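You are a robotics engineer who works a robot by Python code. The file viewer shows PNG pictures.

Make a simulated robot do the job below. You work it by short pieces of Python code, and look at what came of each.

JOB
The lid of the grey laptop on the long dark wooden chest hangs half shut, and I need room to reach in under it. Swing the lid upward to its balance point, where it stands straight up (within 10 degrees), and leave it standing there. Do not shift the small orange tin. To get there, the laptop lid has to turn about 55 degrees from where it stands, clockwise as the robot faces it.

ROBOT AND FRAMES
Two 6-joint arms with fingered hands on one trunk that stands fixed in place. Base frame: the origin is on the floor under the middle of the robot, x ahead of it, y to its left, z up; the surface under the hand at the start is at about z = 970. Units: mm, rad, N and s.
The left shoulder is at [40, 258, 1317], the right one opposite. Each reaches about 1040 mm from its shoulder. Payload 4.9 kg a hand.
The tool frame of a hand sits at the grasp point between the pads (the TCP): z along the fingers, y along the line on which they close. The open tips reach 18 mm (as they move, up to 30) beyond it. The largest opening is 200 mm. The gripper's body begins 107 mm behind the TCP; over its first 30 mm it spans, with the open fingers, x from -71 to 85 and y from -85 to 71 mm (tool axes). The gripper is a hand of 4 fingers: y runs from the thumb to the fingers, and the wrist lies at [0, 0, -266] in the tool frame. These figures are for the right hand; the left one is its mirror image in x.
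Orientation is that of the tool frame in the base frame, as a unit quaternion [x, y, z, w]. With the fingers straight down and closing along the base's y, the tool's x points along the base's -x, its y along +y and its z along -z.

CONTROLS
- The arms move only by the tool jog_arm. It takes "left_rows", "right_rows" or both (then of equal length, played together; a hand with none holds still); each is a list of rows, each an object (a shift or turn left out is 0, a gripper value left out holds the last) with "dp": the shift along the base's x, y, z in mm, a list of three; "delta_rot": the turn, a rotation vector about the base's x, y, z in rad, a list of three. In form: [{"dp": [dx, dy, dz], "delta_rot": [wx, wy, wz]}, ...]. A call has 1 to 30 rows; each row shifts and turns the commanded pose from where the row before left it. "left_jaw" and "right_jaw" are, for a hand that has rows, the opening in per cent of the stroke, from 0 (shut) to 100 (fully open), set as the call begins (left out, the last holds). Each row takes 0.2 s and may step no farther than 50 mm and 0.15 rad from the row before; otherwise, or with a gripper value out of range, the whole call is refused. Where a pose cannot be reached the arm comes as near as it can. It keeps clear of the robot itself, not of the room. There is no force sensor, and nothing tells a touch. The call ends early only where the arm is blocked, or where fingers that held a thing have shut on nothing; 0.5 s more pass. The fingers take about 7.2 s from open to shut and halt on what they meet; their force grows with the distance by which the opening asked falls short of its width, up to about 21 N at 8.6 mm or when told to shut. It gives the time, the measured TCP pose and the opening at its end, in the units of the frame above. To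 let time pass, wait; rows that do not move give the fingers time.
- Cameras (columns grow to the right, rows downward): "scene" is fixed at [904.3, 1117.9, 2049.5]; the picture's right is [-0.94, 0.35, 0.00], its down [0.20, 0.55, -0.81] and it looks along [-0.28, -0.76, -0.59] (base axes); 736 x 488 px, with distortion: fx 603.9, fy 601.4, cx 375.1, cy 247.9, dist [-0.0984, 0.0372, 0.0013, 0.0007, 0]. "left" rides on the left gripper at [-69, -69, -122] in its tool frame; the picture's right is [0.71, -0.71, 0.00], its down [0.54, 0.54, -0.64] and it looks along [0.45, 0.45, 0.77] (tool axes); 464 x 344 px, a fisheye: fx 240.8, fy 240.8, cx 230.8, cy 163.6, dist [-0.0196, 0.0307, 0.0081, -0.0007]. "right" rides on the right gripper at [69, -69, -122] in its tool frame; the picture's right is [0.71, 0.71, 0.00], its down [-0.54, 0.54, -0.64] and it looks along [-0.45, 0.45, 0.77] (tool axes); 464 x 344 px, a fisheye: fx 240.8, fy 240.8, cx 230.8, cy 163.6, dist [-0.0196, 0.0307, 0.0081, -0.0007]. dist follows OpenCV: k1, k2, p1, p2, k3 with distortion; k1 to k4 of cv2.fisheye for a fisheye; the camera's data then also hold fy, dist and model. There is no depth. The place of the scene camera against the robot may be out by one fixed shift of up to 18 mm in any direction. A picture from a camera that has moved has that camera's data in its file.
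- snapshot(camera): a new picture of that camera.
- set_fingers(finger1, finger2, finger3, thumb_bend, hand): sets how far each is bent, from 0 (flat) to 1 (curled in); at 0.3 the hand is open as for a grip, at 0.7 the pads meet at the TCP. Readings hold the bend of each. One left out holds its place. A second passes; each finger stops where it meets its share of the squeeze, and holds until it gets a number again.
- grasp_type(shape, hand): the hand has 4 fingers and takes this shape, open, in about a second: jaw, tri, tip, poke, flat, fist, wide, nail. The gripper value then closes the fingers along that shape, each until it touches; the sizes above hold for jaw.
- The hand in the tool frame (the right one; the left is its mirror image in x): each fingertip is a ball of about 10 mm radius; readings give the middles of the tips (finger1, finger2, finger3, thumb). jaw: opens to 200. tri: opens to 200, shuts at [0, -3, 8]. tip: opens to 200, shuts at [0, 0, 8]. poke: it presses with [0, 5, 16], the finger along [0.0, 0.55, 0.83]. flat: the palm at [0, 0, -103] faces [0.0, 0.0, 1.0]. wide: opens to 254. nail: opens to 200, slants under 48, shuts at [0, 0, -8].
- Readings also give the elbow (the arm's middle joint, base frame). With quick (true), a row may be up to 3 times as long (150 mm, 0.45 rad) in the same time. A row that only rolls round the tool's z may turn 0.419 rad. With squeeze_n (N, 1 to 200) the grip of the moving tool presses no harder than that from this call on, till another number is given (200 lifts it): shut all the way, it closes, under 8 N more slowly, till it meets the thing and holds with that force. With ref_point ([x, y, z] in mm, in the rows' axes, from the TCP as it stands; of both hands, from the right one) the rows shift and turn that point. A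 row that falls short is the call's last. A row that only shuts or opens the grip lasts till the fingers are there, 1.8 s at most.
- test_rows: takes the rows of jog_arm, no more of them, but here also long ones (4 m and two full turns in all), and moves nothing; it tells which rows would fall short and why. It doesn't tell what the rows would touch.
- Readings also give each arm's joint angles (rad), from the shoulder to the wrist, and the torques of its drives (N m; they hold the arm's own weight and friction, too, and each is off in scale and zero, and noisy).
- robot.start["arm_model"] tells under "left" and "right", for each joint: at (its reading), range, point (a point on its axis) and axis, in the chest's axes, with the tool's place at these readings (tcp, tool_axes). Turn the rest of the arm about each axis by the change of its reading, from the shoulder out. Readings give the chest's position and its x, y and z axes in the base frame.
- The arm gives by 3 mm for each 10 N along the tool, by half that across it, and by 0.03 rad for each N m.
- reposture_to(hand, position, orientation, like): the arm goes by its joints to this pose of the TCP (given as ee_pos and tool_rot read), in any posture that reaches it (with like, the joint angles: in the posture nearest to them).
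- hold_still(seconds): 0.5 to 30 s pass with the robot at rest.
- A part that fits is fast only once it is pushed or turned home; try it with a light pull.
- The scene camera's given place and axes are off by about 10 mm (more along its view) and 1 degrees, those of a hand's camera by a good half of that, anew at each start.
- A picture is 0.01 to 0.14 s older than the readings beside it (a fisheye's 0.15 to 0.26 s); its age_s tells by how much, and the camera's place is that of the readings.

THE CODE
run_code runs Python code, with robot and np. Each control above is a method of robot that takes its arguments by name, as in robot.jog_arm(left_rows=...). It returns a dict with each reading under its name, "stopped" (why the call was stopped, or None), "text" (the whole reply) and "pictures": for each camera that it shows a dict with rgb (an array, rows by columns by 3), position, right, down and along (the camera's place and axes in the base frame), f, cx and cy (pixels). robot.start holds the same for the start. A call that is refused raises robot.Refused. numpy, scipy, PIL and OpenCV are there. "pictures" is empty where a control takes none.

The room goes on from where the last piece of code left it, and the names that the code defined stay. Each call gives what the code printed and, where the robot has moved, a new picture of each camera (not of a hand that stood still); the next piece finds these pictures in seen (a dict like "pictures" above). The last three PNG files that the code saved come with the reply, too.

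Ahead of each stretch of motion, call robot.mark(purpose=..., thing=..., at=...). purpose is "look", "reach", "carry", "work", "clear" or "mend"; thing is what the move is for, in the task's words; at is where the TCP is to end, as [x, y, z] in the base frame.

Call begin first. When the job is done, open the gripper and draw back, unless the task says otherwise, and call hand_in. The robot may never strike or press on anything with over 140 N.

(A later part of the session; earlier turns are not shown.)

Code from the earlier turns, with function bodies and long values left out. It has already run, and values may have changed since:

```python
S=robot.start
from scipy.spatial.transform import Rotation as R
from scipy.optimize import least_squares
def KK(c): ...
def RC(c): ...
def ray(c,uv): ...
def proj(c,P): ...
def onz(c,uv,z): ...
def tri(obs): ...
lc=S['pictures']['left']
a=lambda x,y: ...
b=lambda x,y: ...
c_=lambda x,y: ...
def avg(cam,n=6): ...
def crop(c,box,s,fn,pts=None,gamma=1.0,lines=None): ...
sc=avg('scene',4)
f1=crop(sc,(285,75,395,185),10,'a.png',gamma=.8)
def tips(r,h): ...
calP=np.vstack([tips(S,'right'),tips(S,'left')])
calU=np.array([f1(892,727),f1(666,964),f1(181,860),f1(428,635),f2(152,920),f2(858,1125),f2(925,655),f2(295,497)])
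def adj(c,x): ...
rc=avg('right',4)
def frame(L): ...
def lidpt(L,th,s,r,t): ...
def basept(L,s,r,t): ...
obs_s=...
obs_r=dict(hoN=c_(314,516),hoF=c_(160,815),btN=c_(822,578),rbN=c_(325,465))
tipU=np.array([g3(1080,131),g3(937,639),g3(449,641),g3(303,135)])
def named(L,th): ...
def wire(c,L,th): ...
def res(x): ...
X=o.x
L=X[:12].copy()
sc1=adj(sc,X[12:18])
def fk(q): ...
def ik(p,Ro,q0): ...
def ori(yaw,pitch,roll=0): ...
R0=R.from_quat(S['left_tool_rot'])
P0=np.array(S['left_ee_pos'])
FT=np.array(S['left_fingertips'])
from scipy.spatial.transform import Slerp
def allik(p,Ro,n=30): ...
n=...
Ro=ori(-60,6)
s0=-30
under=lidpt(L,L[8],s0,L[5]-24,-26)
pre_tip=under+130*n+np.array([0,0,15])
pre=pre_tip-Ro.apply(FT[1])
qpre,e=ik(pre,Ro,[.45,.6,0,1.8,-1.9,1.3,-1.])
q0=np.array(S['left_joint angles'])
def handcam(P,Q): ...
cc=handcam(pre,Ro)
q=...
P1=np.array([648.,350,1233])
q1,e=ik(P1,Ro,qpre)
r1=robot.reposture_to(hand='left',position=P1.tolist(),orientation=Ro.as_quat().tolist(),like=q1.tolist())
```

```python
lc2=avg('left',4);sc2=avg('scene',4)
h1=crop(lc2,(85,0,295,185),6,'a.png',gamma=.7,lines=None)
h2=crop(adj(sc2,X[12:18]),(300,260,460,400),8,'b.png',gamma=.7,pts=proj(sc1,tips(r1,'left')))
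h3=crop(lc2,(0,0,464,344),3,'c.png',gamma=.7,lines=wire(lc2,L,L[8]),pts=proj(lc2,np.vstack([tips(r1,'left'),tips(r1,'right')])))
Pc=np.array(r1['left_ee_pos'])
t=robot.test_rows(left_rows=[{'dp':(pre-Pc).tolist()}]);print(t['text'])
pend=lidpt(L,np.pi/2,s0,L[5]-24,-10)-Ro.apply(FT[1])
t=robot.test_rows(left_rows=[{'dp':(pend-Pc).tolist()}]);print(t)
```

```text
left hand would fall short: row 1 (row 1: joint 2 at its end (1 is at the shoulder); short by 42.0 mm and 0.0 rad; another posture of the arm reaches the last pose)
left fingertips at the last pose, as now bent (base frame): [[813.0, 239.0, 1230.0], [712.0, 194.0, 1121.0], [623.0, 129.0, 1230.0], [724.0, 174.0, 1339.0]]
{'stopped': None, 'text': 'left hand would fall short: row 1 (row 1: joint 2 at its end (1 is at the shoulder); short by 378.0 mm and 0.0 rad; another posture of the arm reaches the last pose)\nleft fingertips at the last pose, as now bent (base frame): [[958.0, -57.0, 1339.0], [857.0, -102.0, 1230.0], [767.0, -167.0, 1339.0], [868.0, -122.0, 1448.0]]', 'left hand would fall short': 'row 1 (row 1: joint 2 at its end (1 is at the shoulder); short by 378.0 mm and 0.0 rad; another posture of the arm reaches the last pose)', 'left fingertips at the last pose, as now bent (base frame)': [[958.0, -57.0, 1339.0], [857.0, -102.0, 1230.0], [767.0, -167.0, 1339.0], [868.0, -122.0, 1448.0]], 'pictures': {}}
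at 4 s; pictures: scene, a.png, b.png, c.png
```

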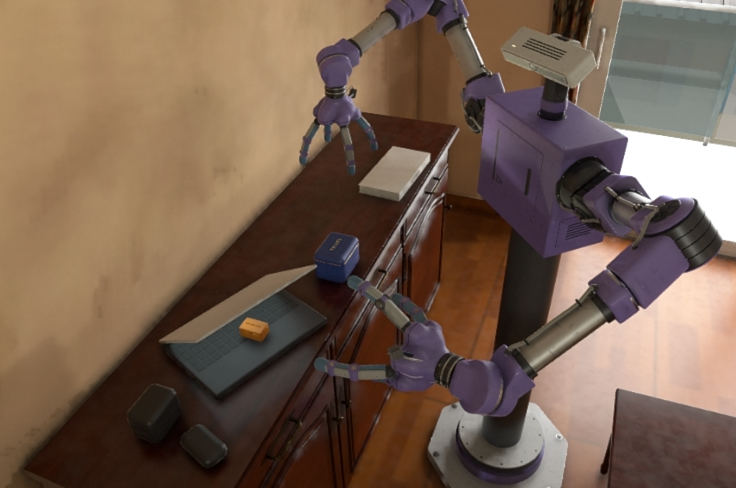

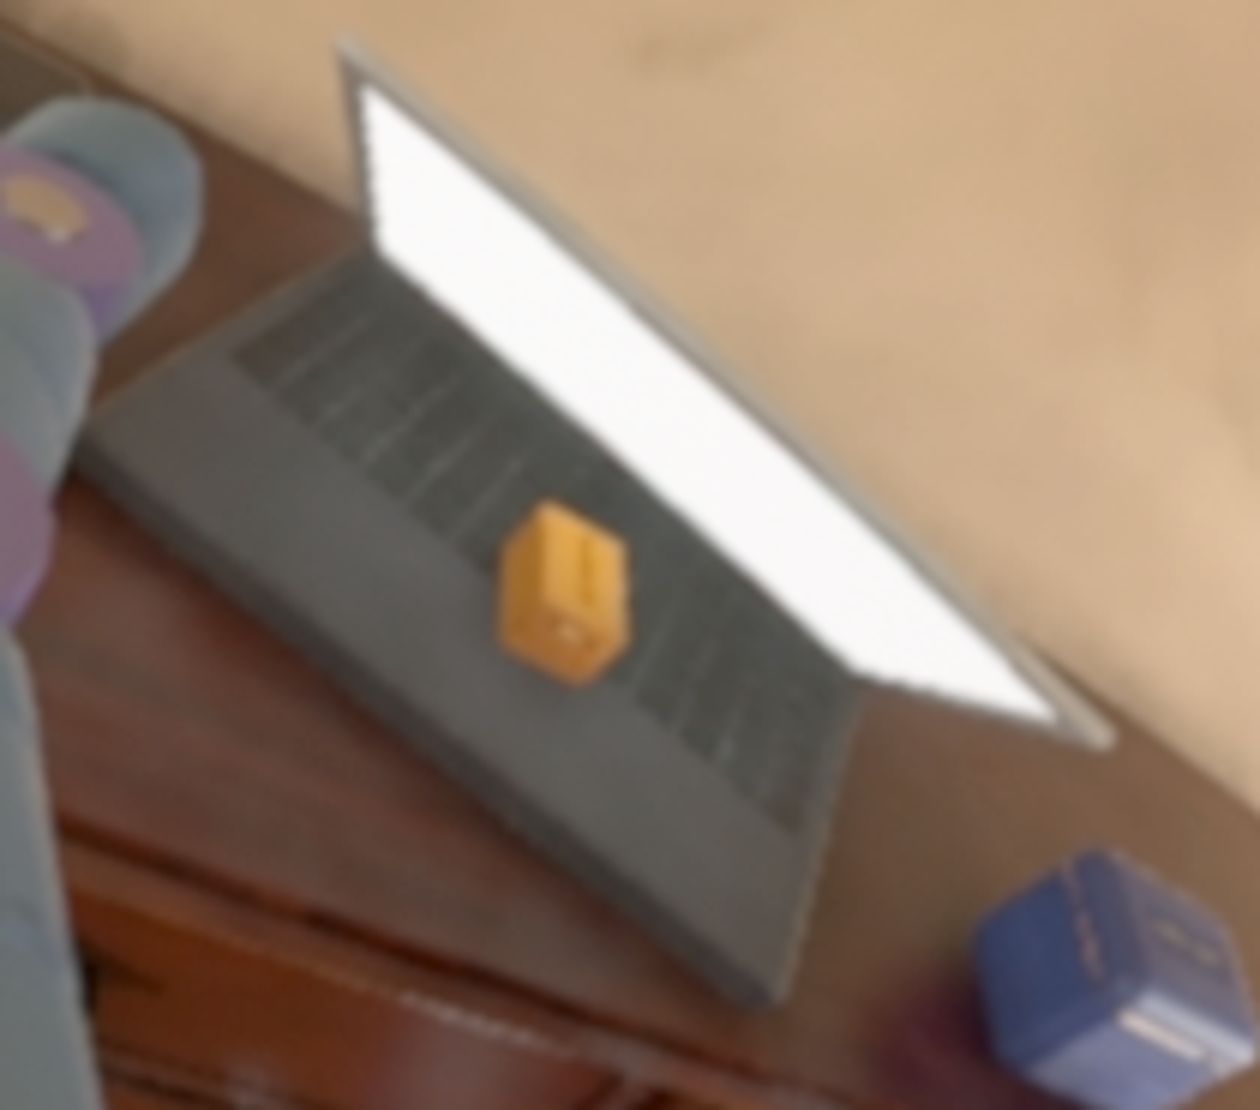

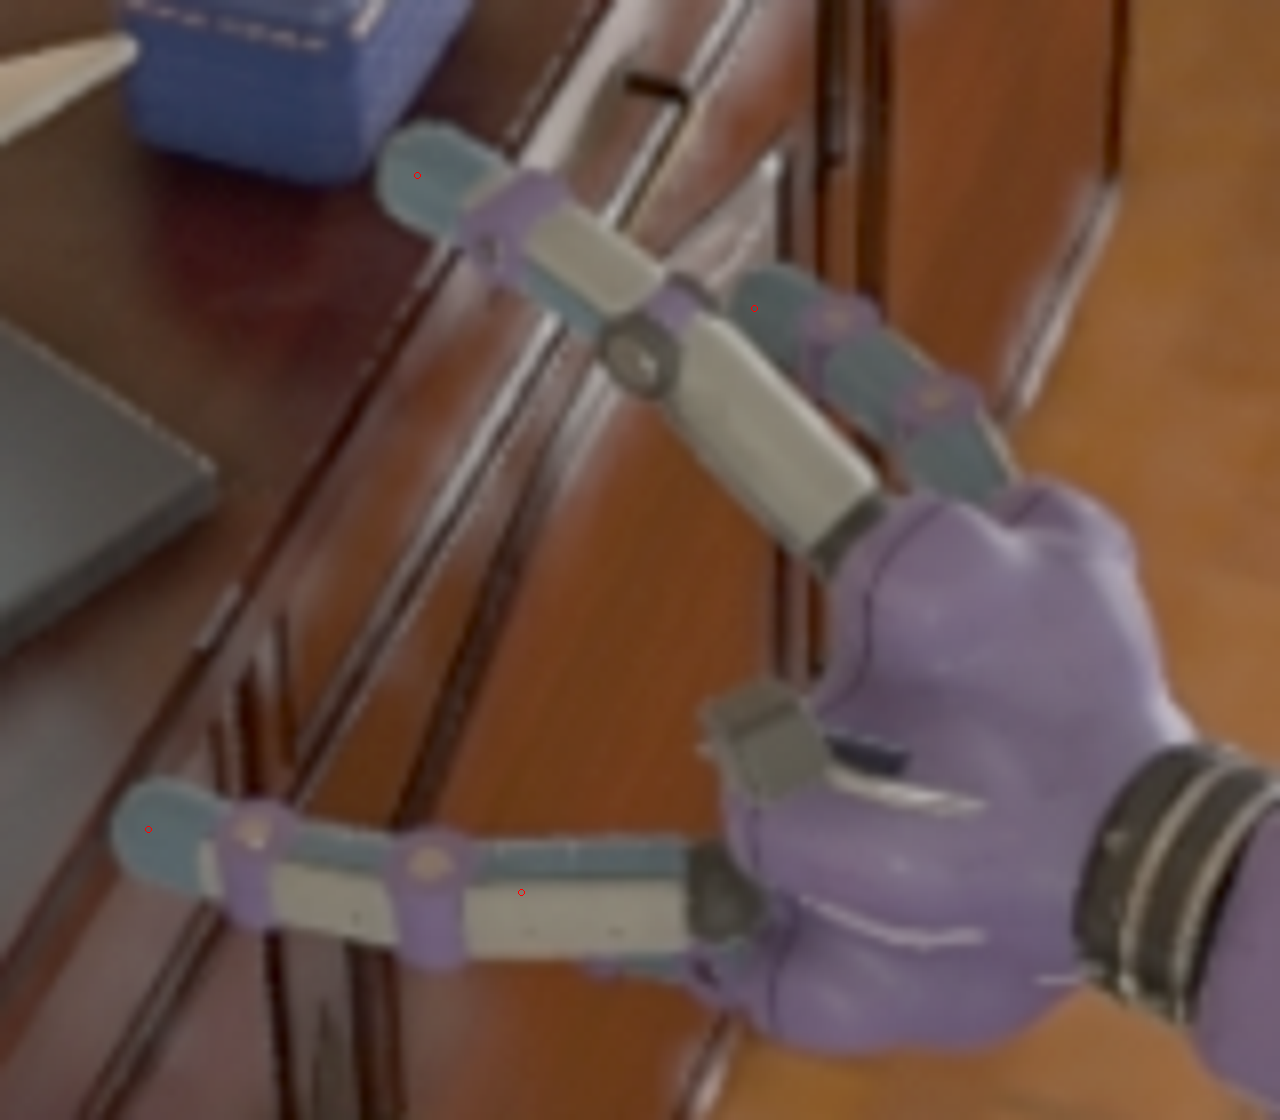

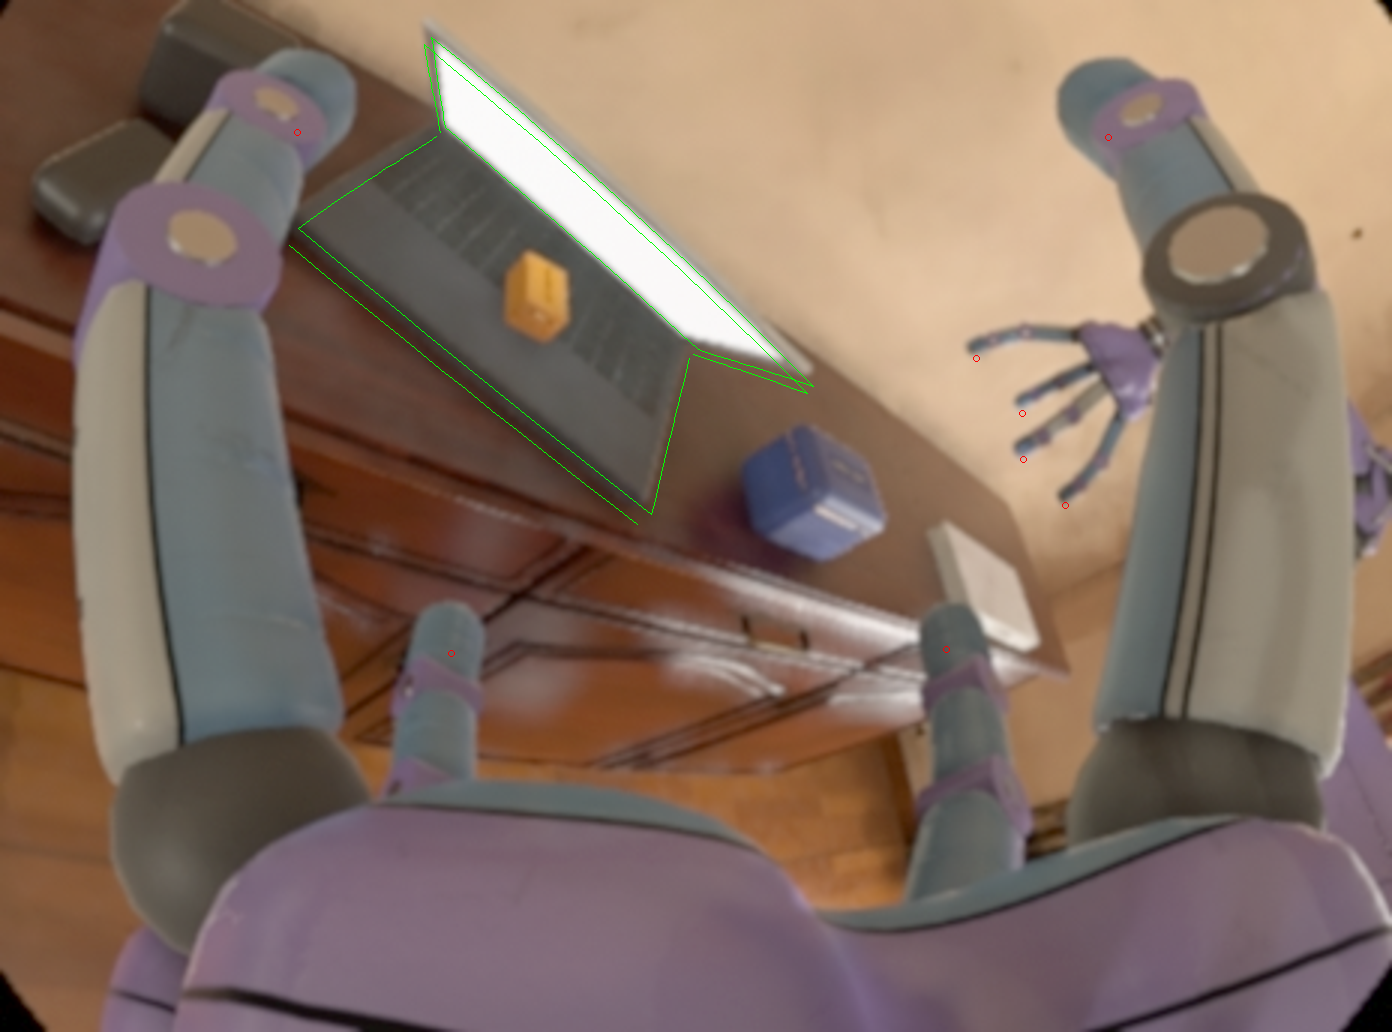

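```python
T1=tips(r1,'left')
calP2=np.vstack([calP,T1[[0,2,3]]]);calU2=np.vstack([calU,[h2(160,829),h2(768,308),h2(428,175)]])
obs_l=dict(toF=h1(345,33),tiF=h1(335,50),toN=h1(1120,736),tiN=h1(1106,753),btN=h1(783,1000),bbN=h1(755,1016),btF=h1(82,425))
lP=np.vstack([T1,tips(r1,'right')]);print(proj(lc2,lP)*3+1)
lU=np.array([h3(305,98),h3(449,636),h3(951,634),h3(1108,108),h3(1064,495),h3(1020,448),h3(973,347),h3(1020,402)])
lw=np.array([2.5]*4+[.8]*4)[:,None]
def res(x):
    L=x[:12];cs=adj(sc,x[12:18]);cr=adj(rc,x[18:24]);cl=adj(lc2,x[24:30]);N=named(L,L[8])
    r=[(proj(cs,calP2)-calU2).ravel()/1.,x[12:15]/12,x[15:18]/.015,x[18:21]/5,x[21:24]/.008,x[24:27]/5,x[27:30]/.008,[(L[2]-L[7]-L[9]-970)/5],L[9:12]/[8,40,8]]
    r+=[(proj(cs,N[k])-v)/.5 for k,v in obs_s.items()]+[(proj(cr,N[k])-v)/.7 for k,v in obs_r.items()]+[(proj(cl,N[k])-v)/.7 for k,v in obs_l.items()]
    r+=[(proj(cr,tips(S,'right'))-tipU).ravel()/2.5,((proj(cl,lP)-lU)/lw).ravel()]
    return np.concatenate(r)
o=least_squares(res,np.r_[X[:24],np.zeros(6)],x_scale='jac');X=o.x;L=X[:12].copy()
print(X,np.degrees(L[[3,8]]));print(o.fun);print(np.sqrt(np.diag(np.linalg.inv(o.jac.T@o.jac))))
sc1=adj(sc,X[12:18]);lc3=adj(lc2,X[24:30]);H,u,n,zz=frame(L)
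crop(lc3,(85,0,295,185),6,'a.png',gamma=.7,lines=wire(lc3,L,L[8]))
print('tin top',tri([(sc1,a(685,635)),(lc3,h1(585,560))]))
qc=np.array(r1['left_joint angles']);print(fk(qc)[0])
under=lidpt(L,L[8],s0,L[5]-22,-24)
for back,up in ((130,0),(130,20),(160,0),(160,30)):
    pre=under+back*n+up*zz-Ro.apply(FT[1]);print('==',back,up,pre)
    for q in allik(pre,Ro,20):
        F=[fk(qc+(q-qc)*s) for s in np.linspace(0,1,21)];tr=np.array([f[0] for f in F]);d=pre-Pc;d/=np.linalg.norm(d)
        TT=np.array([f[1].apply(FT)+f[0] for f in F]).reshape(-1,3)
        E=lidpt(L,L[8],0,L[5],0)
        print(q,'sink',round(min(pre[2],Pc[2])-tr[:,2].min()),'dev',np.linalg.norm(np.cross(tr-Pc,d),axis=1).max().round(),'edge dist',np.linalg.norm(np.cross(TT-E,u),axis=1).min().round(),tr[10])
```

```text
[[ 297.78   132.943]
 [ 451.095  653.098]
 [ 946.771  649.732]
 [1108.146  137.062]
 [1065.015  505.21 ]
 [1023.638  459.592]
 [ 976.937  358.95 ]
 [1022.274  413.092]]
[890.758 -99.709 994.001   0.45  335.604 264.589   6.594  16.531   0.605   5.806 -30.963   0.788  -0.715  -3.431 -18.993   0.007  -0.024  -0.016
  -0.508  -2.44    4.878   0.006  -0.004  -0.004  -3.11    1.37   -3.909   0.001   0.003  -0.01 ] [25.799 34.656]
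[-0.261 -0.44   0.171 -0.584  0.503 -0.127  0.411  0.359  0.687 -0.318 -0.003 -0.034 -1.243  0.536  1.105 -0.499 -0.143  0.18  -0.939  0.07  -0.35
  0.526 -0.06  -0.286 -1.583  0.434 -1.599 -1.046 -0.102 -0.488  0.976  0.769 -0.447 -0.481 -0.622  0.274 -0.782  0.135  0.391 -1.275  0.333  0.726
 -0.774  0.099  0.385  0.051  0.41  -1.375  0.354 -0.403 -1.159  1.586 -0.393  1.172 -0.563  0.107  0.776  1.111 -0.375  0.174 -0.697 -0.497  0.223
 -1.469  1.079 -0.293 -0.621 -0.096  0.118  0.314  0.321  0.756  0.108 -0.62   0.991  0.087 -0.343 -0.319 -0.815  0.286 -0.379 -0.315  0.55  -0.243
  0.464  0.654 -0.639 -0.016 -0.023  0.299  0.219 -0.18   0.17   0.093 -0.246 -0.287 -0.568  0.596  0.239 -0.351 -0.16  -0.795  0.197 -0.011 -0.485
 -0.249  0.64   0.08   0.588  0.448 -0.109  0.265]
[1.128 2.3   1.904 0.003 1.092 2.458 0.748 1.28  0.004 1.68  1.85  2.106 3.278 1.5   2.818 0.002 0.003 0.002 1.302 1.371 1.632 0.005 0.005 0.004
 1.174 1.235 1.219 0.002 0.003 0.002]
tin top (array([ 816.954,   39.726, 1030.306]), [np.float64(0.698106091972031), np.float64(0.6981060919719013)])
[ 647.644  348.897 1232.513]
== 130 0 [ 716.172  193.728 1222.593]
[ 0.544  0.454  0.     1.646 -1.93   1.403 -1.244] sink 55 dev 80.0 edge dist 130.0 [ 572.745  379.15  1188.637]
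[ 0.544  0.453  0.     1.646  2.011 -1.403  2.698] sink 91 dev 200.0 edge dist 130.0 [ 734.697  607.965 1190.5  ]
== 130 20 [ 716.172  193.728 1242.593]
[ 0.575  0.457  0.     1.653 -1.945  1.418 -1.21 ] sink 54 dev 71.0 edge dist 126.0 [ 572.356  377.064 1196.53 ]
[ 0.575  0.457  0.     1.654  2.007 -1.418  2.742] sink 85 dev 189.0 edge dist 126.0 [ 736.475  606.039 1201.073]
== 160 0 [ 703.115  220.737 1222.593]
[ 0.509  0.545  0.     1.661 -1.823  1.375 -1.252] sink 45 dev 74.0 edge dist 156.0 [ 571.82   380.762 1197.572]
[ 0.509  0.544  0.     1.661  2.098 -1.375  2.668] sink 83 dev 193.0 edge dist 156.0 [ 733.06   606.877 1198.8  ]
== 160 30 [ 703.115  220.737 1252.593]
[ 0.558  0.551  0.     1.671 -1.845  1.397 -1.201] sink 38 dev 62.0 edge dist 156.0 [ 571.209  377.867 1209.753]
[ 0.558  0.551  0.     1.671  2.092 -1.397  2.736] sink 68 dev 181.0 edge dist 156.0 [ 735.531  604.235 1215.143]
at 4 s; pictures: a.png
```

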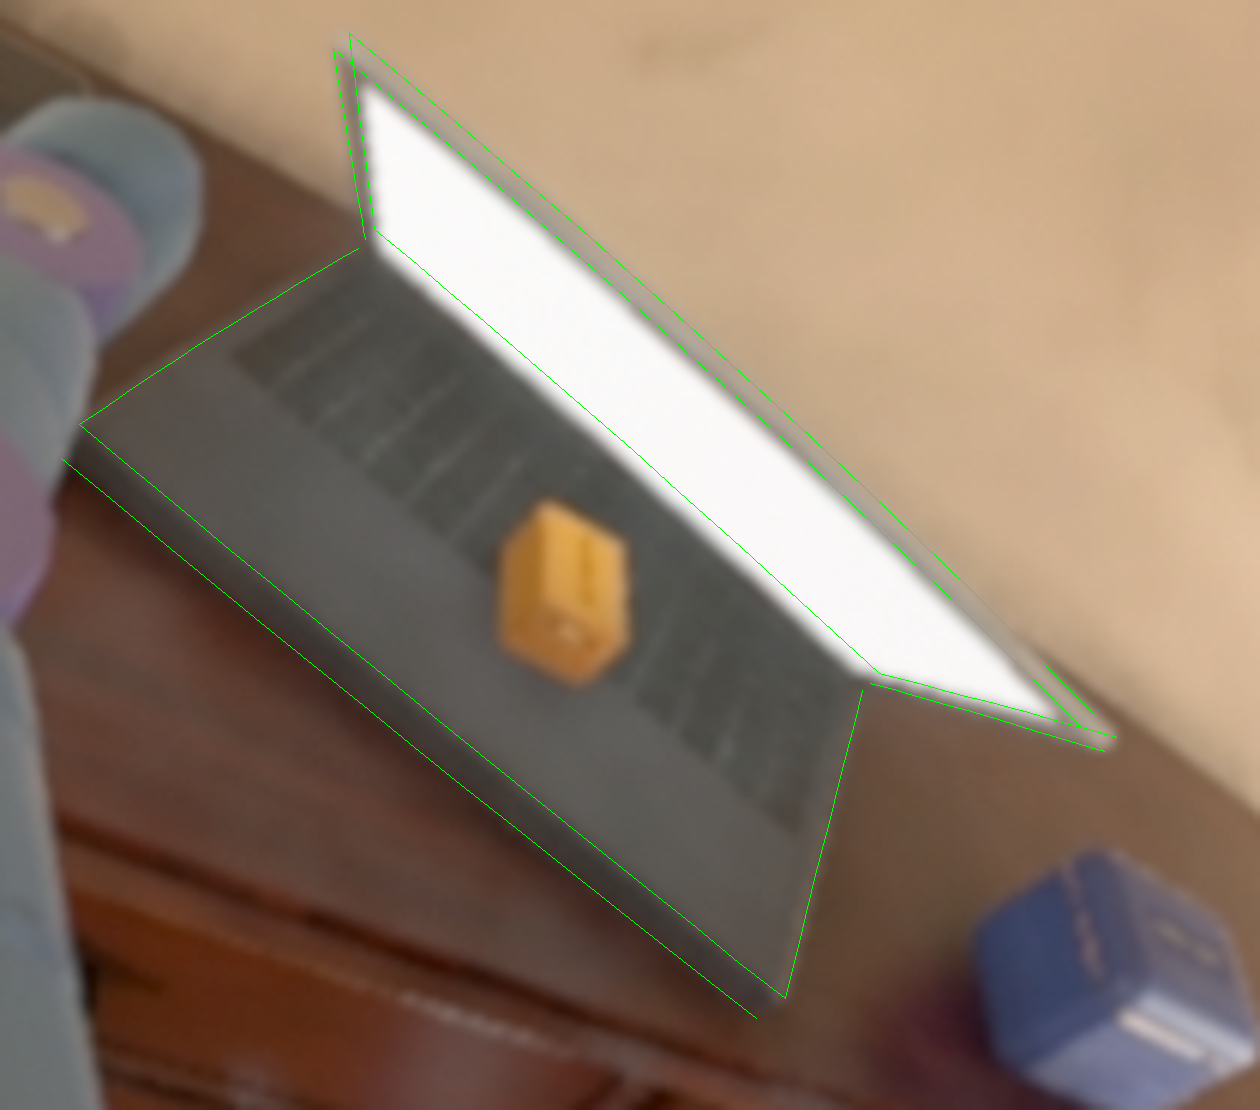

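```python
pre=under+158*n+18*zz-Ro.apply(FT[1]);qpre,e=ik(pre,Ro,[.53,.55,0,1.66,-1.83,1.39,-1.22]);print(pre,qpre,e)
print(robot.test_rows(left_rows=[{'dp':(pre-Pc).tolist()}])['text'])
robot.mark(purpose="reach",thing="lid of the grey laptop",at=pre.tolist())
try:
    r2=robot.reposture_to(hand='left',position=pre.tolist(),orientation=Ro.as_quat().tolist(),like=qpre.tolist())
    print(r2['text'])
except robot.Refused as ex: print('refused',ex)
```

```text
[ 703.986  218.937 1240.593] [ 0.54   0.543  0.     1.667 -1.843  1.39  -1.22 ] 4.572881853193215e-13
left hand would fall short: row 1 (row 1: joint 2 at its end (1 is at the shoulder); short by 11.0 mm and 0.0 rad; another posture of the arm reaches the last pose)
left fingertips at the last pose, as now bent (base frame): [[803.0, 267.0, 1239.0], [702.0, 222.0, 1130.0], [613.0, 157.0, 1239.0], [714.0, 202.0, 1349.0]]
refused it found no way there; nothing moved
at 4 s; pictures: scene
```

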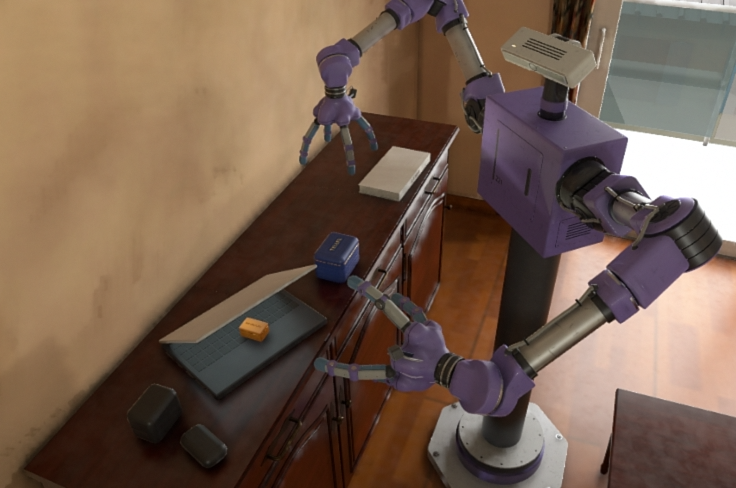

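```python
def ev(P,Q,seed,verbose=False):
    q,e=ik(np.array(P,float),Q,seed)
    F=[fk(qc+(q-qc)*s) for s in np.linspace(0,1,21)];tr=np.array([f[0] for f in F])
    d=np.array(P)-Pc;tt=np.clip((tr-Pc)@d/(d@d+1e-9),0,1)
    dev=np.linalg.norm(tr-Pc-tt[:,None]*d,axis=1).max()
    dev2=np.linalg.norm(tr-Pc-np.linspace(0,1,21)[:,None]*d,axis=1).max()
    TT=np.array([(f[1].apply(FT)+f[0])[:,2].min() for f in F])
    print(np.round(P),q,round(e,1),'sink',round(min(P[2],Pc[2])-tr[:,2].min()),'devseg',round(dev),'devpar',round(dev2),'tipsink',round(min(TT[0],TT[-1])-TT.min()),'rot',max(np.degrees((f[1]*Ro.inv()).magnitude()) for f in F).round())
    if verbose:
        for f in F[::2]: print(f[0],f[1].apply([0,0,1]),f[2][3],f[2][5])
    return q
ev(pre,Ro,qpre,True)
ev(Pc,Ro,q1,True)
for up in (40,60,100): ev(pre+[0,0,up],Ro,qpre)
for back in (200,230,260): ev(under+back*n+18*zz-Ro.apply(FT[1]),Ro,qpre)
```

```text
[ 704.  219. 1241.] [ 0.54   0.543  0.     1.667 -1.843  1.39  -1.22 ] 0.0 sink 46 devseg 90 devpar 145 tipsink 44 rot 8.0
[ 647.644  348.897 1232.513] [ 0.495 -0.862 -0.106] [ 176.688  570.313 1470.73 ] [ 516.039  577.991 1260.661]
[ 617.965  371.363 1242.063] [ 0.462 -0.883 -0.085] [ 135.605  598.907 1437.724] [ 495.278  605.951 1264.717]
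[ 593.09   385.828 1241.054] [ 0.431 -0.899 -0.074] [ 102.459  618.721 1394.444] [ 478.544  624.757 1260.767]
[ 575.892  391.927 1232.13 ] [ 0.406 -0.911 -0.072] [  79.72   629.244 1343.602] [ 468.026  633.998 1251.185]
[ 568.364  389.53  1218.611] [ 0.388 -0.918 -0.076] [  69.04   630.207 1288.478] [ 465.11   633.509 1238.85 ]
[ 571.456  378.748 1204.234] [ 0.381 -0.921 -0.085] [  71.134  621.585 1232.671] [ 470.269  623.378 1226.899]
[ 585.001  359.93  1192.841] [ 0.384 -0.918 -0.096] [  85.723  603.599 1179.843] [ 483.031  603.942 1218.466]
[ 607.718  333.652 1188.07 ] [ 0.398 -0.911 -0.107] [ 111.561  576.712 1133.444] [ 502.024  575.772 1216.413]
[ 637.309  300.71  1193.043] [ 0.422 -0.899 -0.113] [ 146.52   541.617 1096.462] [ 525.078  539.661 1223.095]
[ 670.639  262.088 1210.101] [ 0.456 -0.883 -0.113] [ 187.751  499.216 1071.2  ] [ 549.406  496.6   1240.155]
[ 703.986  218.937 1240.593] [ 0.497 -0.861 -0.105] [ 231.894  450.601 1059.111] [ 571.816  447.75  1268.377]
[ 648.  350. 1234.] [ 0.334  0.995  0.     1.63  -1.249  1.275 -1.444] 0.0 sink 7 devseg 84 devpar 84 tipsink 6 rot 4.0
[ 647.644  348.897 1232.513] [ 0.495 -0.862 -0.106] [ 176.688  570.313 1470.73 ] [ 516.039  577.991 1260.661]
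[ 627.654  367.402 1244.829] [ 0.474 -0.875 -0.094] [ 145.093  591.713 1449.29 ] [ 501.554  599.935 1269.808]
[ 609.951  382.117 1250.837] [ 0.457 -0.885 -0.087] [ 117.775  608.673 1421.634] [ 488.578  617.331 1274.064]
[ 595.897  392.819 1251.569] [ 0.443 -0.893 -0.085] [  95.922  620.968 1388.82 ] [ 478.204  629.948 1274.253]
[ 586.584  399.346 1248.319] [ 0.434 -0.897 -0.087] [  80.477  628.436 1352.131] [ 471.303  637.618 1271.411]
[ 582.783  401.6   1242.584] [ 0.43  -0.898 -0.091] [  72.098  630.976 1313.012] [ 468.48   640.238 1266.738]
[ 584.908  399.55  1235.991] [ 0.432 -0.897 -0.096] [  71.136  628.555 1273.016] [ 470.046  637.773 1261.537]
[ 592.998  393.225 1230.214] [ 0.44  -0.892 -0.101] [  77.614  621.206 1233.731] [ 476.004  630.256 1257.146]
[ 606.715  382.725 1226.898] [ 0.454 -0.885 -0.105] [  91.226  609.025 1196.719] [ 486.051  617.787 1254.874]
[ 625.359  368.209 1227.577] [ 0.473 -0.874 -0.107] [ 111.355  592.175 1163.446] [ 499.583  600.53  1255.935]
[ 647.9  349.9 1233.6] [ 0.497 -0.861 -0.105] [ 137.094  570.879 1135.218] [ 515.732  578.715 1261.383]
[ 704.  219. 1281.] [ 0.61   0.548  0.     1.674 -1.876  1.424 -1.157] 0.0 sink 22 devseg 89 devpar 144 tipsink 21 rot 8.0
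[ 704.  219. 1301.] [ 0.648  0.548  0.     1.674 -1.894  1.445 -1.129] 0.0 sink 11 devseg 89 devpar 144 tipsink 10 rot 9.0
[ 704.  219. 1341.] [ 0.728  0.542  0.     1.665 -1.935  1.492 -1.079] 0.0 sink 1 devseg 92 devpar 145 tipsink 0 rot 9.0
[ 686.  257. 1241.] [ 0.487  0.678  0.     1.678 -1.678  1.344 -1.248] 0.0 sink 31 devseg 86 devpar 125 tipsink 30 rot 7.0
[ 673.  284. 1241.] [ 0.444  0.778  0.     1.679 -1.549  1.31  -1.283] 0.0 sink 22 devseg 84 devpar 111 tipsink 21 rot 6.0
[ 660.  311. 1241.] [ 0.395  0.882  0.     1.673 -1.411  1.279 -1.334] 0.0 sink 13 devseg 82 devpar 97 tipsink 12 rot 6.0
at 4 s; pictures: none, as the robot has not moved
```

```python
r2=None
for up in (45,65,85):
    pre=under+158*n+up*zz-Ro.apply(FT[1]);qpre=ev(pre,Ro,qpre)
    robot.mark(purpose="reach",thing="lid of the grey laptop",at=pre.tolist())
    try:
        r2=robot.reposture_to(hand='left',position=pre.tolist(),orientation=Ro.as_quat().tolist(),like=qpre.tolist())
        print(r2['text']);break
    except robot.Refused as ex: print('refused',ex)
```

```text
[ 704.  219. 1268.] [ 0.586  0.547  0.     1.673 -1.864  1.412 -1.177] 0.0 sink 29 devseg 89 devpar 144 tipsink 28 rot 8.0
refused it found no way there; nothing moved
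[ 704.  219. 1288.] [ 0.623  0.548  0.     1.675 -1.882  1.431 -1.147] 0.0 sink 18 devseg 89 devpar 144 tipsink 17 rot 9.0
refused it found no way there; nothing moved
[ 704.  219. 1308.] [ 0.661  0.547  0.     1.673 -1.901  1.453 -1.119] 0.0 sink 7 devseg 89 devpar 144 tipsink 6 rot 9.0
refused it found no way there; nothing moved
at 4 s; pictures: scene
```

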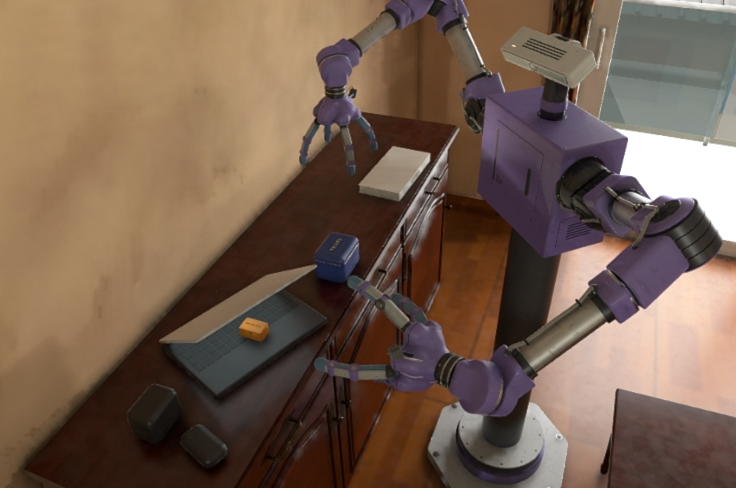

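```python
r2=None
pre=under+150*n+45*zz-Ro.apply(FT[1]);qpre=ev(pre,Ro,qpre)
robot.mark(purpose="reach",thing="lid of the grey laptop",at=pre.tolist())
try:
    r2=robot.reposture_to(hand='left',position=pre.tolist(),orientation=Ro.as_quat().tolist())
    print(r2['text'])
except robot.Refused as ex: print('refused',ex)
```

```text
[ 707.  212. 1268.] [ 0.595  0.522  0.     1.67  -1.894  1.421 -1.174] 0.0 sink 32 devseg 89 devpar 148 tipsink 31 rot 8.0
refused it found no way there; nothing moved
at 4 s; pictures: scene
```

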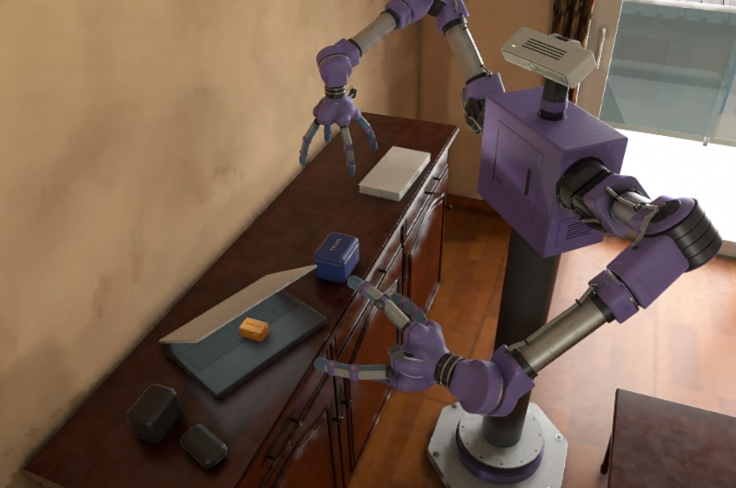

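```python
def rows_from(poses,P,Q):
    rows=[]
    for p,q in poses:
        rows.append({'dp':(np.array(p)-P).tolist(),'delta_rot':(q*Q.inv()).as_rotvec().tolist()});P=np.array(p);Q=q
    return rows
Pcmd=P1.copy();Qcmd=Ro
Pund=under-Ro.apply(FT[1])
for N_ in (6,10,16):
  for goal in (Pund+158*n+10*zz,Pund+230*n+10*zz):
    qg,e=ik(goal,Ro,qpre)
    poses=[fk(qc+(qg-qc)*s)[:2] for s in np.linspace(0,1,N_+1)[1:]]
    poses+=[(goal+(Pund-goal)*s,Ro) for s in np.linspace(0,1,7)[1:]]
    t=robot.test_rows(left_rows=rows_from(poses,Pcmd,Qcmd));print(N_,goal,t['text'].split('\n')[0])
```

```text
6 [ 703.986  218.937 1232.593] every row is in reach
6 [ 672.651  283.76  1232.593] left hand would fall short: row 8, 9, 10, 11, 12 (row 8: joint 2 at its end (1 is at the shoulder); short by 18.0 mm and 0.0 rad; another posture of the arm reaches the last pose)
10 [ 703.986  218.937 1232.593] every row is in reach
10 [ 672.651  283.76  1232.593] every row is in reach
16 [ 703.986  218.937 1232.593] left hand would fall short: row 16, 17, 18, 19, 20, 21, 22 (row 16: joint 2 at its end (1 is at the shoulder); short by 14.0 mm and 0.0 rad; another posture of the arm reaches the last pose)
16 [ 672.651  283.76  1232.593] every row is in reach
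at 4 s; pictures: scene
```

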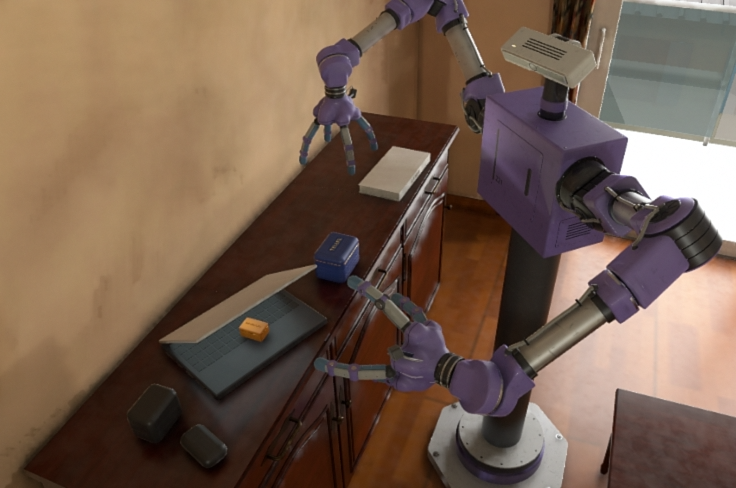

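```python
P2=np.array([651.,344,1236])
for yw in np.arange(-54,-42,.5):
    q2_,e=ik(P2,ori(yw,6),q1)
    if q2_[1]>1.24: break
Q2=ori(yw,6);print(yw);q2_=ev(P2,Q2,q2_,True)
robot.mark(purpose="reach",thing="lid of the grey laptop",at=P2.tolist())
try:
    r2=robot.reposture_to(hand='left',position=P2.tolist(),orientation=Q2.as_quat().tolist(),like=q2_.tolist())
    print(r2['text']);Pcmd=P2.copy();Qcmd=Q2
except robot.Refused as ex: print('refused',ex)
```

```text
-47.0
[ 651.  344. 1236.] [ 0.097  1.247  0.     1.851 -0.929  0.719 -1.278] 0.0 sink 34 devseg 59 devpar 62 tipsink 32 rot 13.0
[ 647.644  348.897 1232.513] [ 0.495 -0.862 -0.106] [ 176.688  570.313 1470.73 ] [ 516.039  577.991 1260.661]
[ 631.15   358.035 1226.776] [ 0.484 -0.865 -0.135] [ 152.225  587.422 1454.054] [ 502.527  587.742 1262.65 ]
[ 617.987  364.781 1219.985] [ 0.479 -0.863 -0.161] [ 130.041  601.848 1433.634] [ 490.734  594.063 1262.794]
[ 608.672  369.19  1212.941] [ 0.481 -0.858 -0.183] [ 110.694  613.474 1409.901] [ 480.955  597.036 1261.636]
[ 603.545  371.339 1206.546] [ 0.49  -0.849 -0.2  ] [  94.672  622.206 1383.37 ] [ 473.376  596.776 1259.75 ]
[ 602.739  371.324 1201.772] [ 0.507 -0.836 -0.211] [  82.372  627.972 1354.627] [ 468.067  593.428 1257.715]
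[ 606.151  369.264 1199.629] [ 0.531 -0.82  -0.212] [  74.098  630.725 1324.311] [ 464.988  587.164 1256.101]
[ 613.423  365.306 1201.116] [ 0.562 -0.801 -0.204] [  70.047  630.443 1293.1  ] [ 463.996  578.183 1255.445]
[ 623.938  359.627 1207.167] [ 0.599 -0.779 -0.185] [  70.31   627.128 1261.697] [ 464.853  566.703 1256.235]
[ 636.828  352.441 1218.588] [ 0.638 -0.755 -0.152] [  74.865  620.808 1230.809] [ 467.234  552.964 1258.899]
[ 651.  344. 1236.] [ 0.678 -0.727 -0.105] [  83.58   611.533 1201.131] [ 470.746  537.217 1263.784]
time_s: 6.1
left_ee_pos: [651.2, 342.9, 1235.7]
left_tool_rot: [-0.273, 0.692, -0.622, 0.244]
left_grip_width: 199.9
left_shape: jaw
left_bend: [0.3, 0.3, 0.3, 0.3]
left_fingertips: [[-109.9, -0.3, 8.1], [0.3, 110.1, 8.5], [109.3, -0.1, 8.8], [0.0, -110.1, 7.3]]
left_joint angles: [-0.337, 1.892, 0.0, 1.852, 0.492, 0.689, -2.344]
left_joint torques: [15.7, 19.02, -0.38, -3.72, 0.83, 1.2, 0.08]
left_elbow: [108.6, 614.4, 1418.6]
right_ee_pos: [444.1, -406.1, 1200.4]
right_tool_rot: [0.0, 1.0, 0.0, 0.001]
right_grip_width: 199.9
right_shape: jaw
right_bend: [0.3, 0.3, 0.3, 0.3]
right_fingertips: [[108.9, 0.3, 7.8], [0.1, 109.4, 7.8], [-109.1, -0.3, 7.2], [0.3, -110.0, 8.6]]
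right_joint angles: [-0.023, 2.395, 0.0, 2.054, -1.223, 1.421, 1.511]
right_joint torques: [18.05, 19.46, 0.64, -7.96, -0.17, 0.17, -0.02]
right_elbow: [78.3, -511.0, 1589.4]
chest position: [-0.5, -0.3, 1316.3]
chest axes: [[1.0, 0.0, 0.0], [0.0, 1.0, 0.0], [0.0, 0.0, 1.0]]
at 6 s; pictures: scene, left
```

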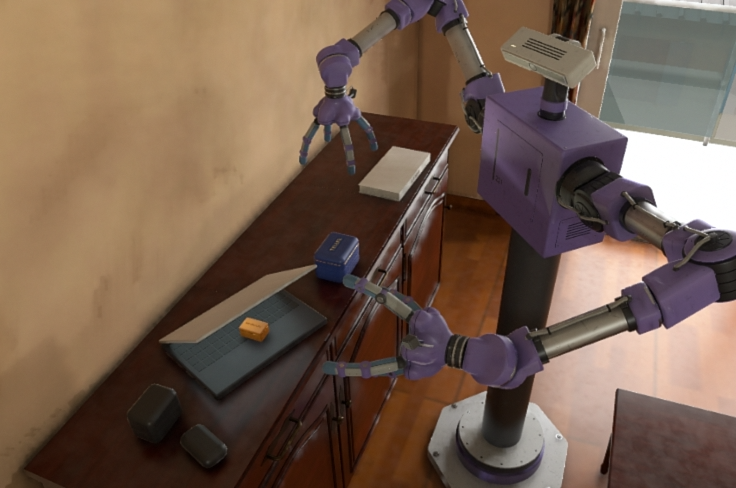

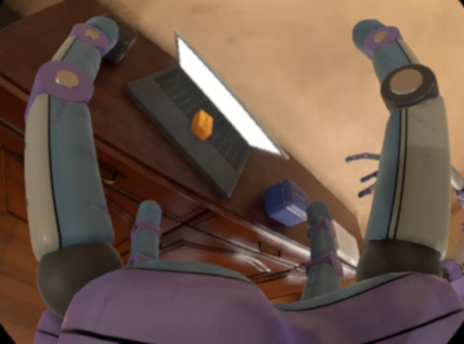

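```python
qc=np.array(r2['left_joint angles']);Pc=np.array(r2['left_ee_pos']);print(fk(qc)[0])
# yaw at which elbow is level, for TCP fixed
def yaw_level(P,pitch):
    def f(x):
        q=np.array([x[0],np.pi/2,0,*x[1:5]]);p,Q,_=fk(q);return np.r_[p-P,300*(Q*ori(x[5],pitch).inv()).as_rotvec()]
    o=least_squares(f,[-.1,1.9,-.2,.6,-1.8,-44]);return o.x
print(yaw_level(P2,10))
yl=yaw_level(P2,10)[5]
Rw=ori(-56,4)
Pund=under-Rw.apply(FT[1])
def cross(off,sub=1):
    y0=yl+off
    K=[(P2,(y0*.7-47*.3),8.5),(P2,y0,11),(P2+[0,0,-4],y0-.25,7.5),(P2+[1,-2,-8],y0-.9,4),(P2+[4,-8,-11],y0-2.3,2),(P2+[10,-21,-13],y0-4,2)]
    return [(p,ori(y,pt)) for p,y,pt in K]
def subdiv(poses,P,Q,k):
    out=[]
    for p,q in poses:
        sl=Slerp([0,1],R.concatenate([Q,q]))
        out+=[(P+(p-P)*s,sl(s)) for s in np.linspace(0,1,k+1)[1:]];P,Q=p,q
    return out
for off in (-1,-.6,-.3,0,.3,.6,1,1.5):
    msg=[]
    for k in (1,2,4):
        c=cross(off);poses=subdiv(c,Pcmd,Qcmd,k)+subdiv([(Pund,Rw)],*c[-1],6)
        msg.append(robot.test_rows(left_rows=rows_from(poses,Pcmd,Qcmd))['text'].split('\n')[0][:60])
    print(off,msg)
```

```text
[ 650.587  343.749 1235.563]
[ -0.082   1.948  -0.438   0.398  -1.407 -40.75 ]
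-1 ['left hand would fall short: row 9, 10, 11, 12 (row 9: joint ', 'left hand would fall short: row 15, 16, 17, 18 (row 15: join', 'left hand would fall short: row 27, 28, 29, 30 (row 27: join']
-0.6 ['every row is in reach', 'left hand would fall short: row 15, 16, 17, 18 (row 15: join', 'left hand would fall short: row 27, 28, 29, 30 (row 27: join']
-0.3 ['every row is in reach', 'left hand would fall short: row 15, 16, 17, 18 (row 15: join', 'every row is in reach']
0 ['every row is in reach', 'every row is in reach', 'every row is in reach']
0.3 ['left hand would fall short: row 9, 10, 11, 12 (row 9: joint ', 'every row is in reach', 'every row is in reach']
0.6 ['every row is in reach', 'every row is in reach', 'every row is in reach']
1 ['every row is in reach', 'every row is in reach', 'every row is in reach']
1.5 ['every row is in reach', 'every row is in reach', 'every row is in reach']
at 6 s; pictures: scene
```

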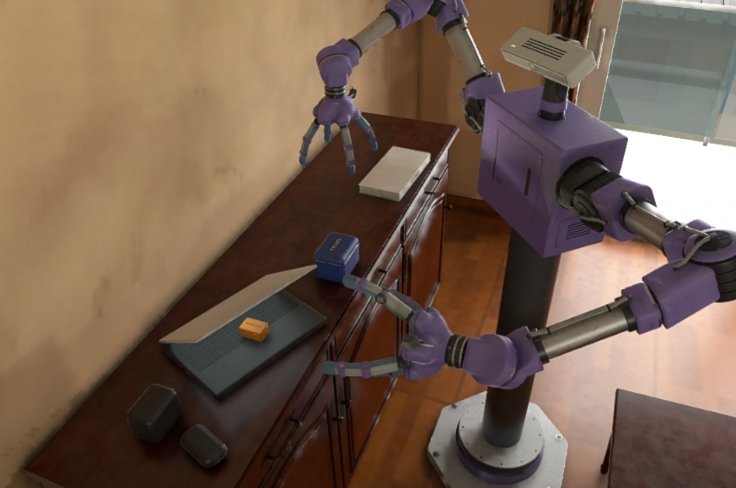

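```python
def go(poses,**kw):
    global Pcmd,Qcmd
    r=robot.jog_arm(left_rows=rows_from(poses,Pcmd,Qcmd),**kw);Pcmd,Qcmd=np.array(poses[-1][0]),poses[-1][1]
    print('stopped',r['stopped'],'cmd',Pcmd,'rot err',np.degrees((R.from_quat(r['left_tool_rot'])*Qcmd.inv()).as_rotvec()))
    print('\n'.join(l for l in r['text'].split('\n') if not l.startswith(('right','chest'))))
    return r
c=cross(.8)
robot.mark(purpose="reach",thing="lid of the grey laptop",at=c[-1][0].tolist())
r3=go(subdiv(c,Pcmd,Qcmd,2))
```

```text
stopped None cmd [ 661.  323. 1223.] rot err [-0.043 -0.252  0.005]
time_s: 8.8
left_ee_pos: [660.9, 323.0, 1222.7]
left_tool_rot: [-0.28, 0.661, -0.64, 0.273]
left_grip_width: 199.9
left_shape: jaw
left_bend: [0.3, 0.3, 0.3, 0.3]
left_fingertips: [[-109.9, -0.3, 8.1], [0.3, 110.1, 8.5], [109.3, -0.1, 8.8], [0.0, -110.1, 7.3]]
left_joint angles: [0.089, 1.11, 0.0, 1.894, -1.045, 0.62, -1.211]
left_joint torques: [15.43, 19.62, -0.39, 4.36, 0.7, -0.14, 0.07]
left_elbow: [86.9, 592.1, 1155.2]
left joints allow a turn about the tool's z of: [1.745, -4.189]
at 9 s; pictures: scene, left
```

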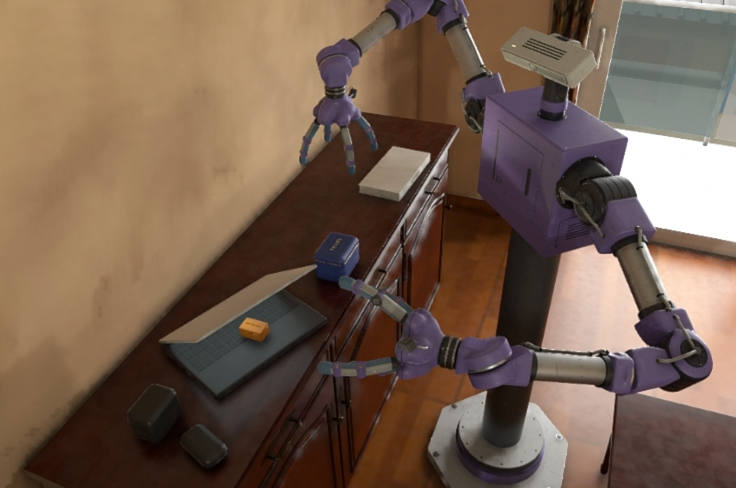

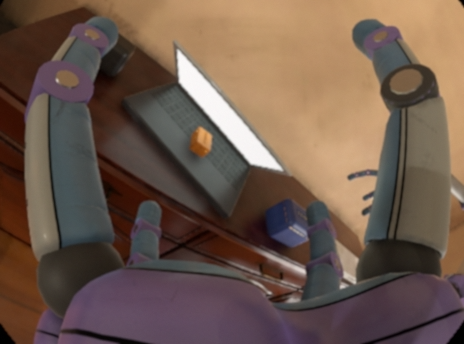

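```python
Rw=ori(-56,4);rr=L[5]-22
Pund=under-Rw.apply(FT[1])
def arcpose(deg): return (lidpt(L,np.radians(deg),s0,rr,-10.5)-Rw.apply(FT[1]),Rw)
def ease(P,Q,P_,Q_,N):
    sl=Slerp([0,1],R.concatenate([Q,Q_]));ss=np.linspace(0,1,N+1)[1:];ss=.4*ss+.6*(3*ss**2-2*ss**3)
    return [(P+(P_-P)*s,sl(min(s,1))) for s in ss]
app=ease(Pcmd,Qcmd,Pund,Rw,11)
t=robot.test_rows(left_rows=rows_from(app+[arcpose(d) for d in np.arange(35,97,5)],Pcmd,Qcmd));print(t['text'])
if t['text'].startswith('every row'):
    robot.mark(purpose="reach",thing="lid of the grey laptop",at=Pund.tolist())
    r4=go(app)
```

```text
every row is in reach
left fingertips at the last pose, as now bent (base frame): [[964.0, -66.0, 1347.0], [869.0, -121.0, 1237.0], [782.0, -189.0, 1347.0], [877.0, -134.0, 1456.0]]
stopped None cmd [ 770.764   80.011 1222.633] rot err [-0.256 -0.035  0.18 ]
time_s: 11.4
left_ee_pos: [772.8, 81.2, 1224.1]
left_tool_rot: [-0.215, 0.697, -0.653, 0.2]
left_grip_width: 199.9
left_shape: jaw
left_bend: [0.3, 0.3, 0.3, 0.3]
left_fingertips: [[-109.9, -0.3, 8.1], [0.3, 110.1, 8.5], [109.3, -0.1, 8.8], [0.0, -110.1, 7.3]]
left_joint angles: [0.621, 0.105, 0.0, 1.58, -2.281, 1.353, -1.206]
left_joint torques: [25.43, 2.02, -0.79, 10.54, 1.03, -0.33, 0.23]
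left_elbow: [282.8, 295.5, 1036.8]
left joints allow a turn about the tool's z of: [1.745, -4.189]
at 11 s; pictures: scene, left
```

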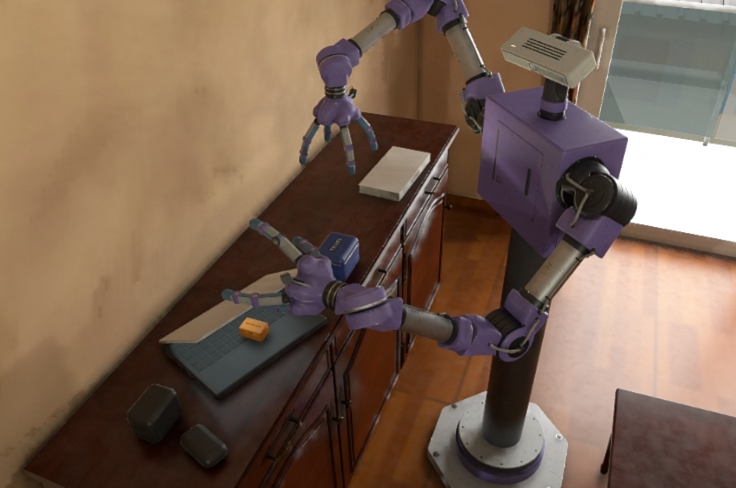

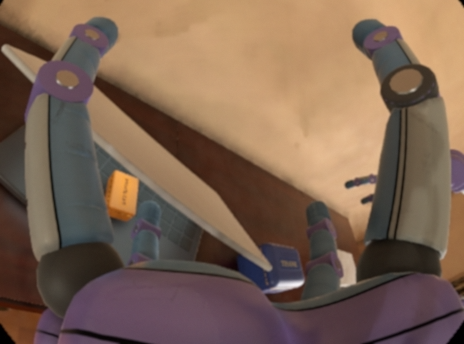

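```python
Q1=R.from_quat(r1['left_tool_rot']);lcor=np.r_[Q1.inv().apply(X[24:27]),Q1.inv().apply(X[27:30])]
def lcam(p,r):
    Q=R.from_quat(r['left_tool_rot']);return adj(p,np.r_[Q.apply(lcor[:3]),Q.apply(lcor[3:])])
l4=lcam(seen['left'],r4);s4=adj(seen['scene'],X[12:18])
crop(l4,(0,20,320,300),4,'a.png',gamma=.7,lines=wire(l4,L,L[8]),pts=proj(l4,tips(r4,'left')))
crop(s4,(140,200,380,410),6,'b.png',gamma=.7,lines=wire(s4,L,L[8]),pts=proj(s4,tips(r4,'left')))
```

```text
at 11 s; pictures: a.png, b.png
```

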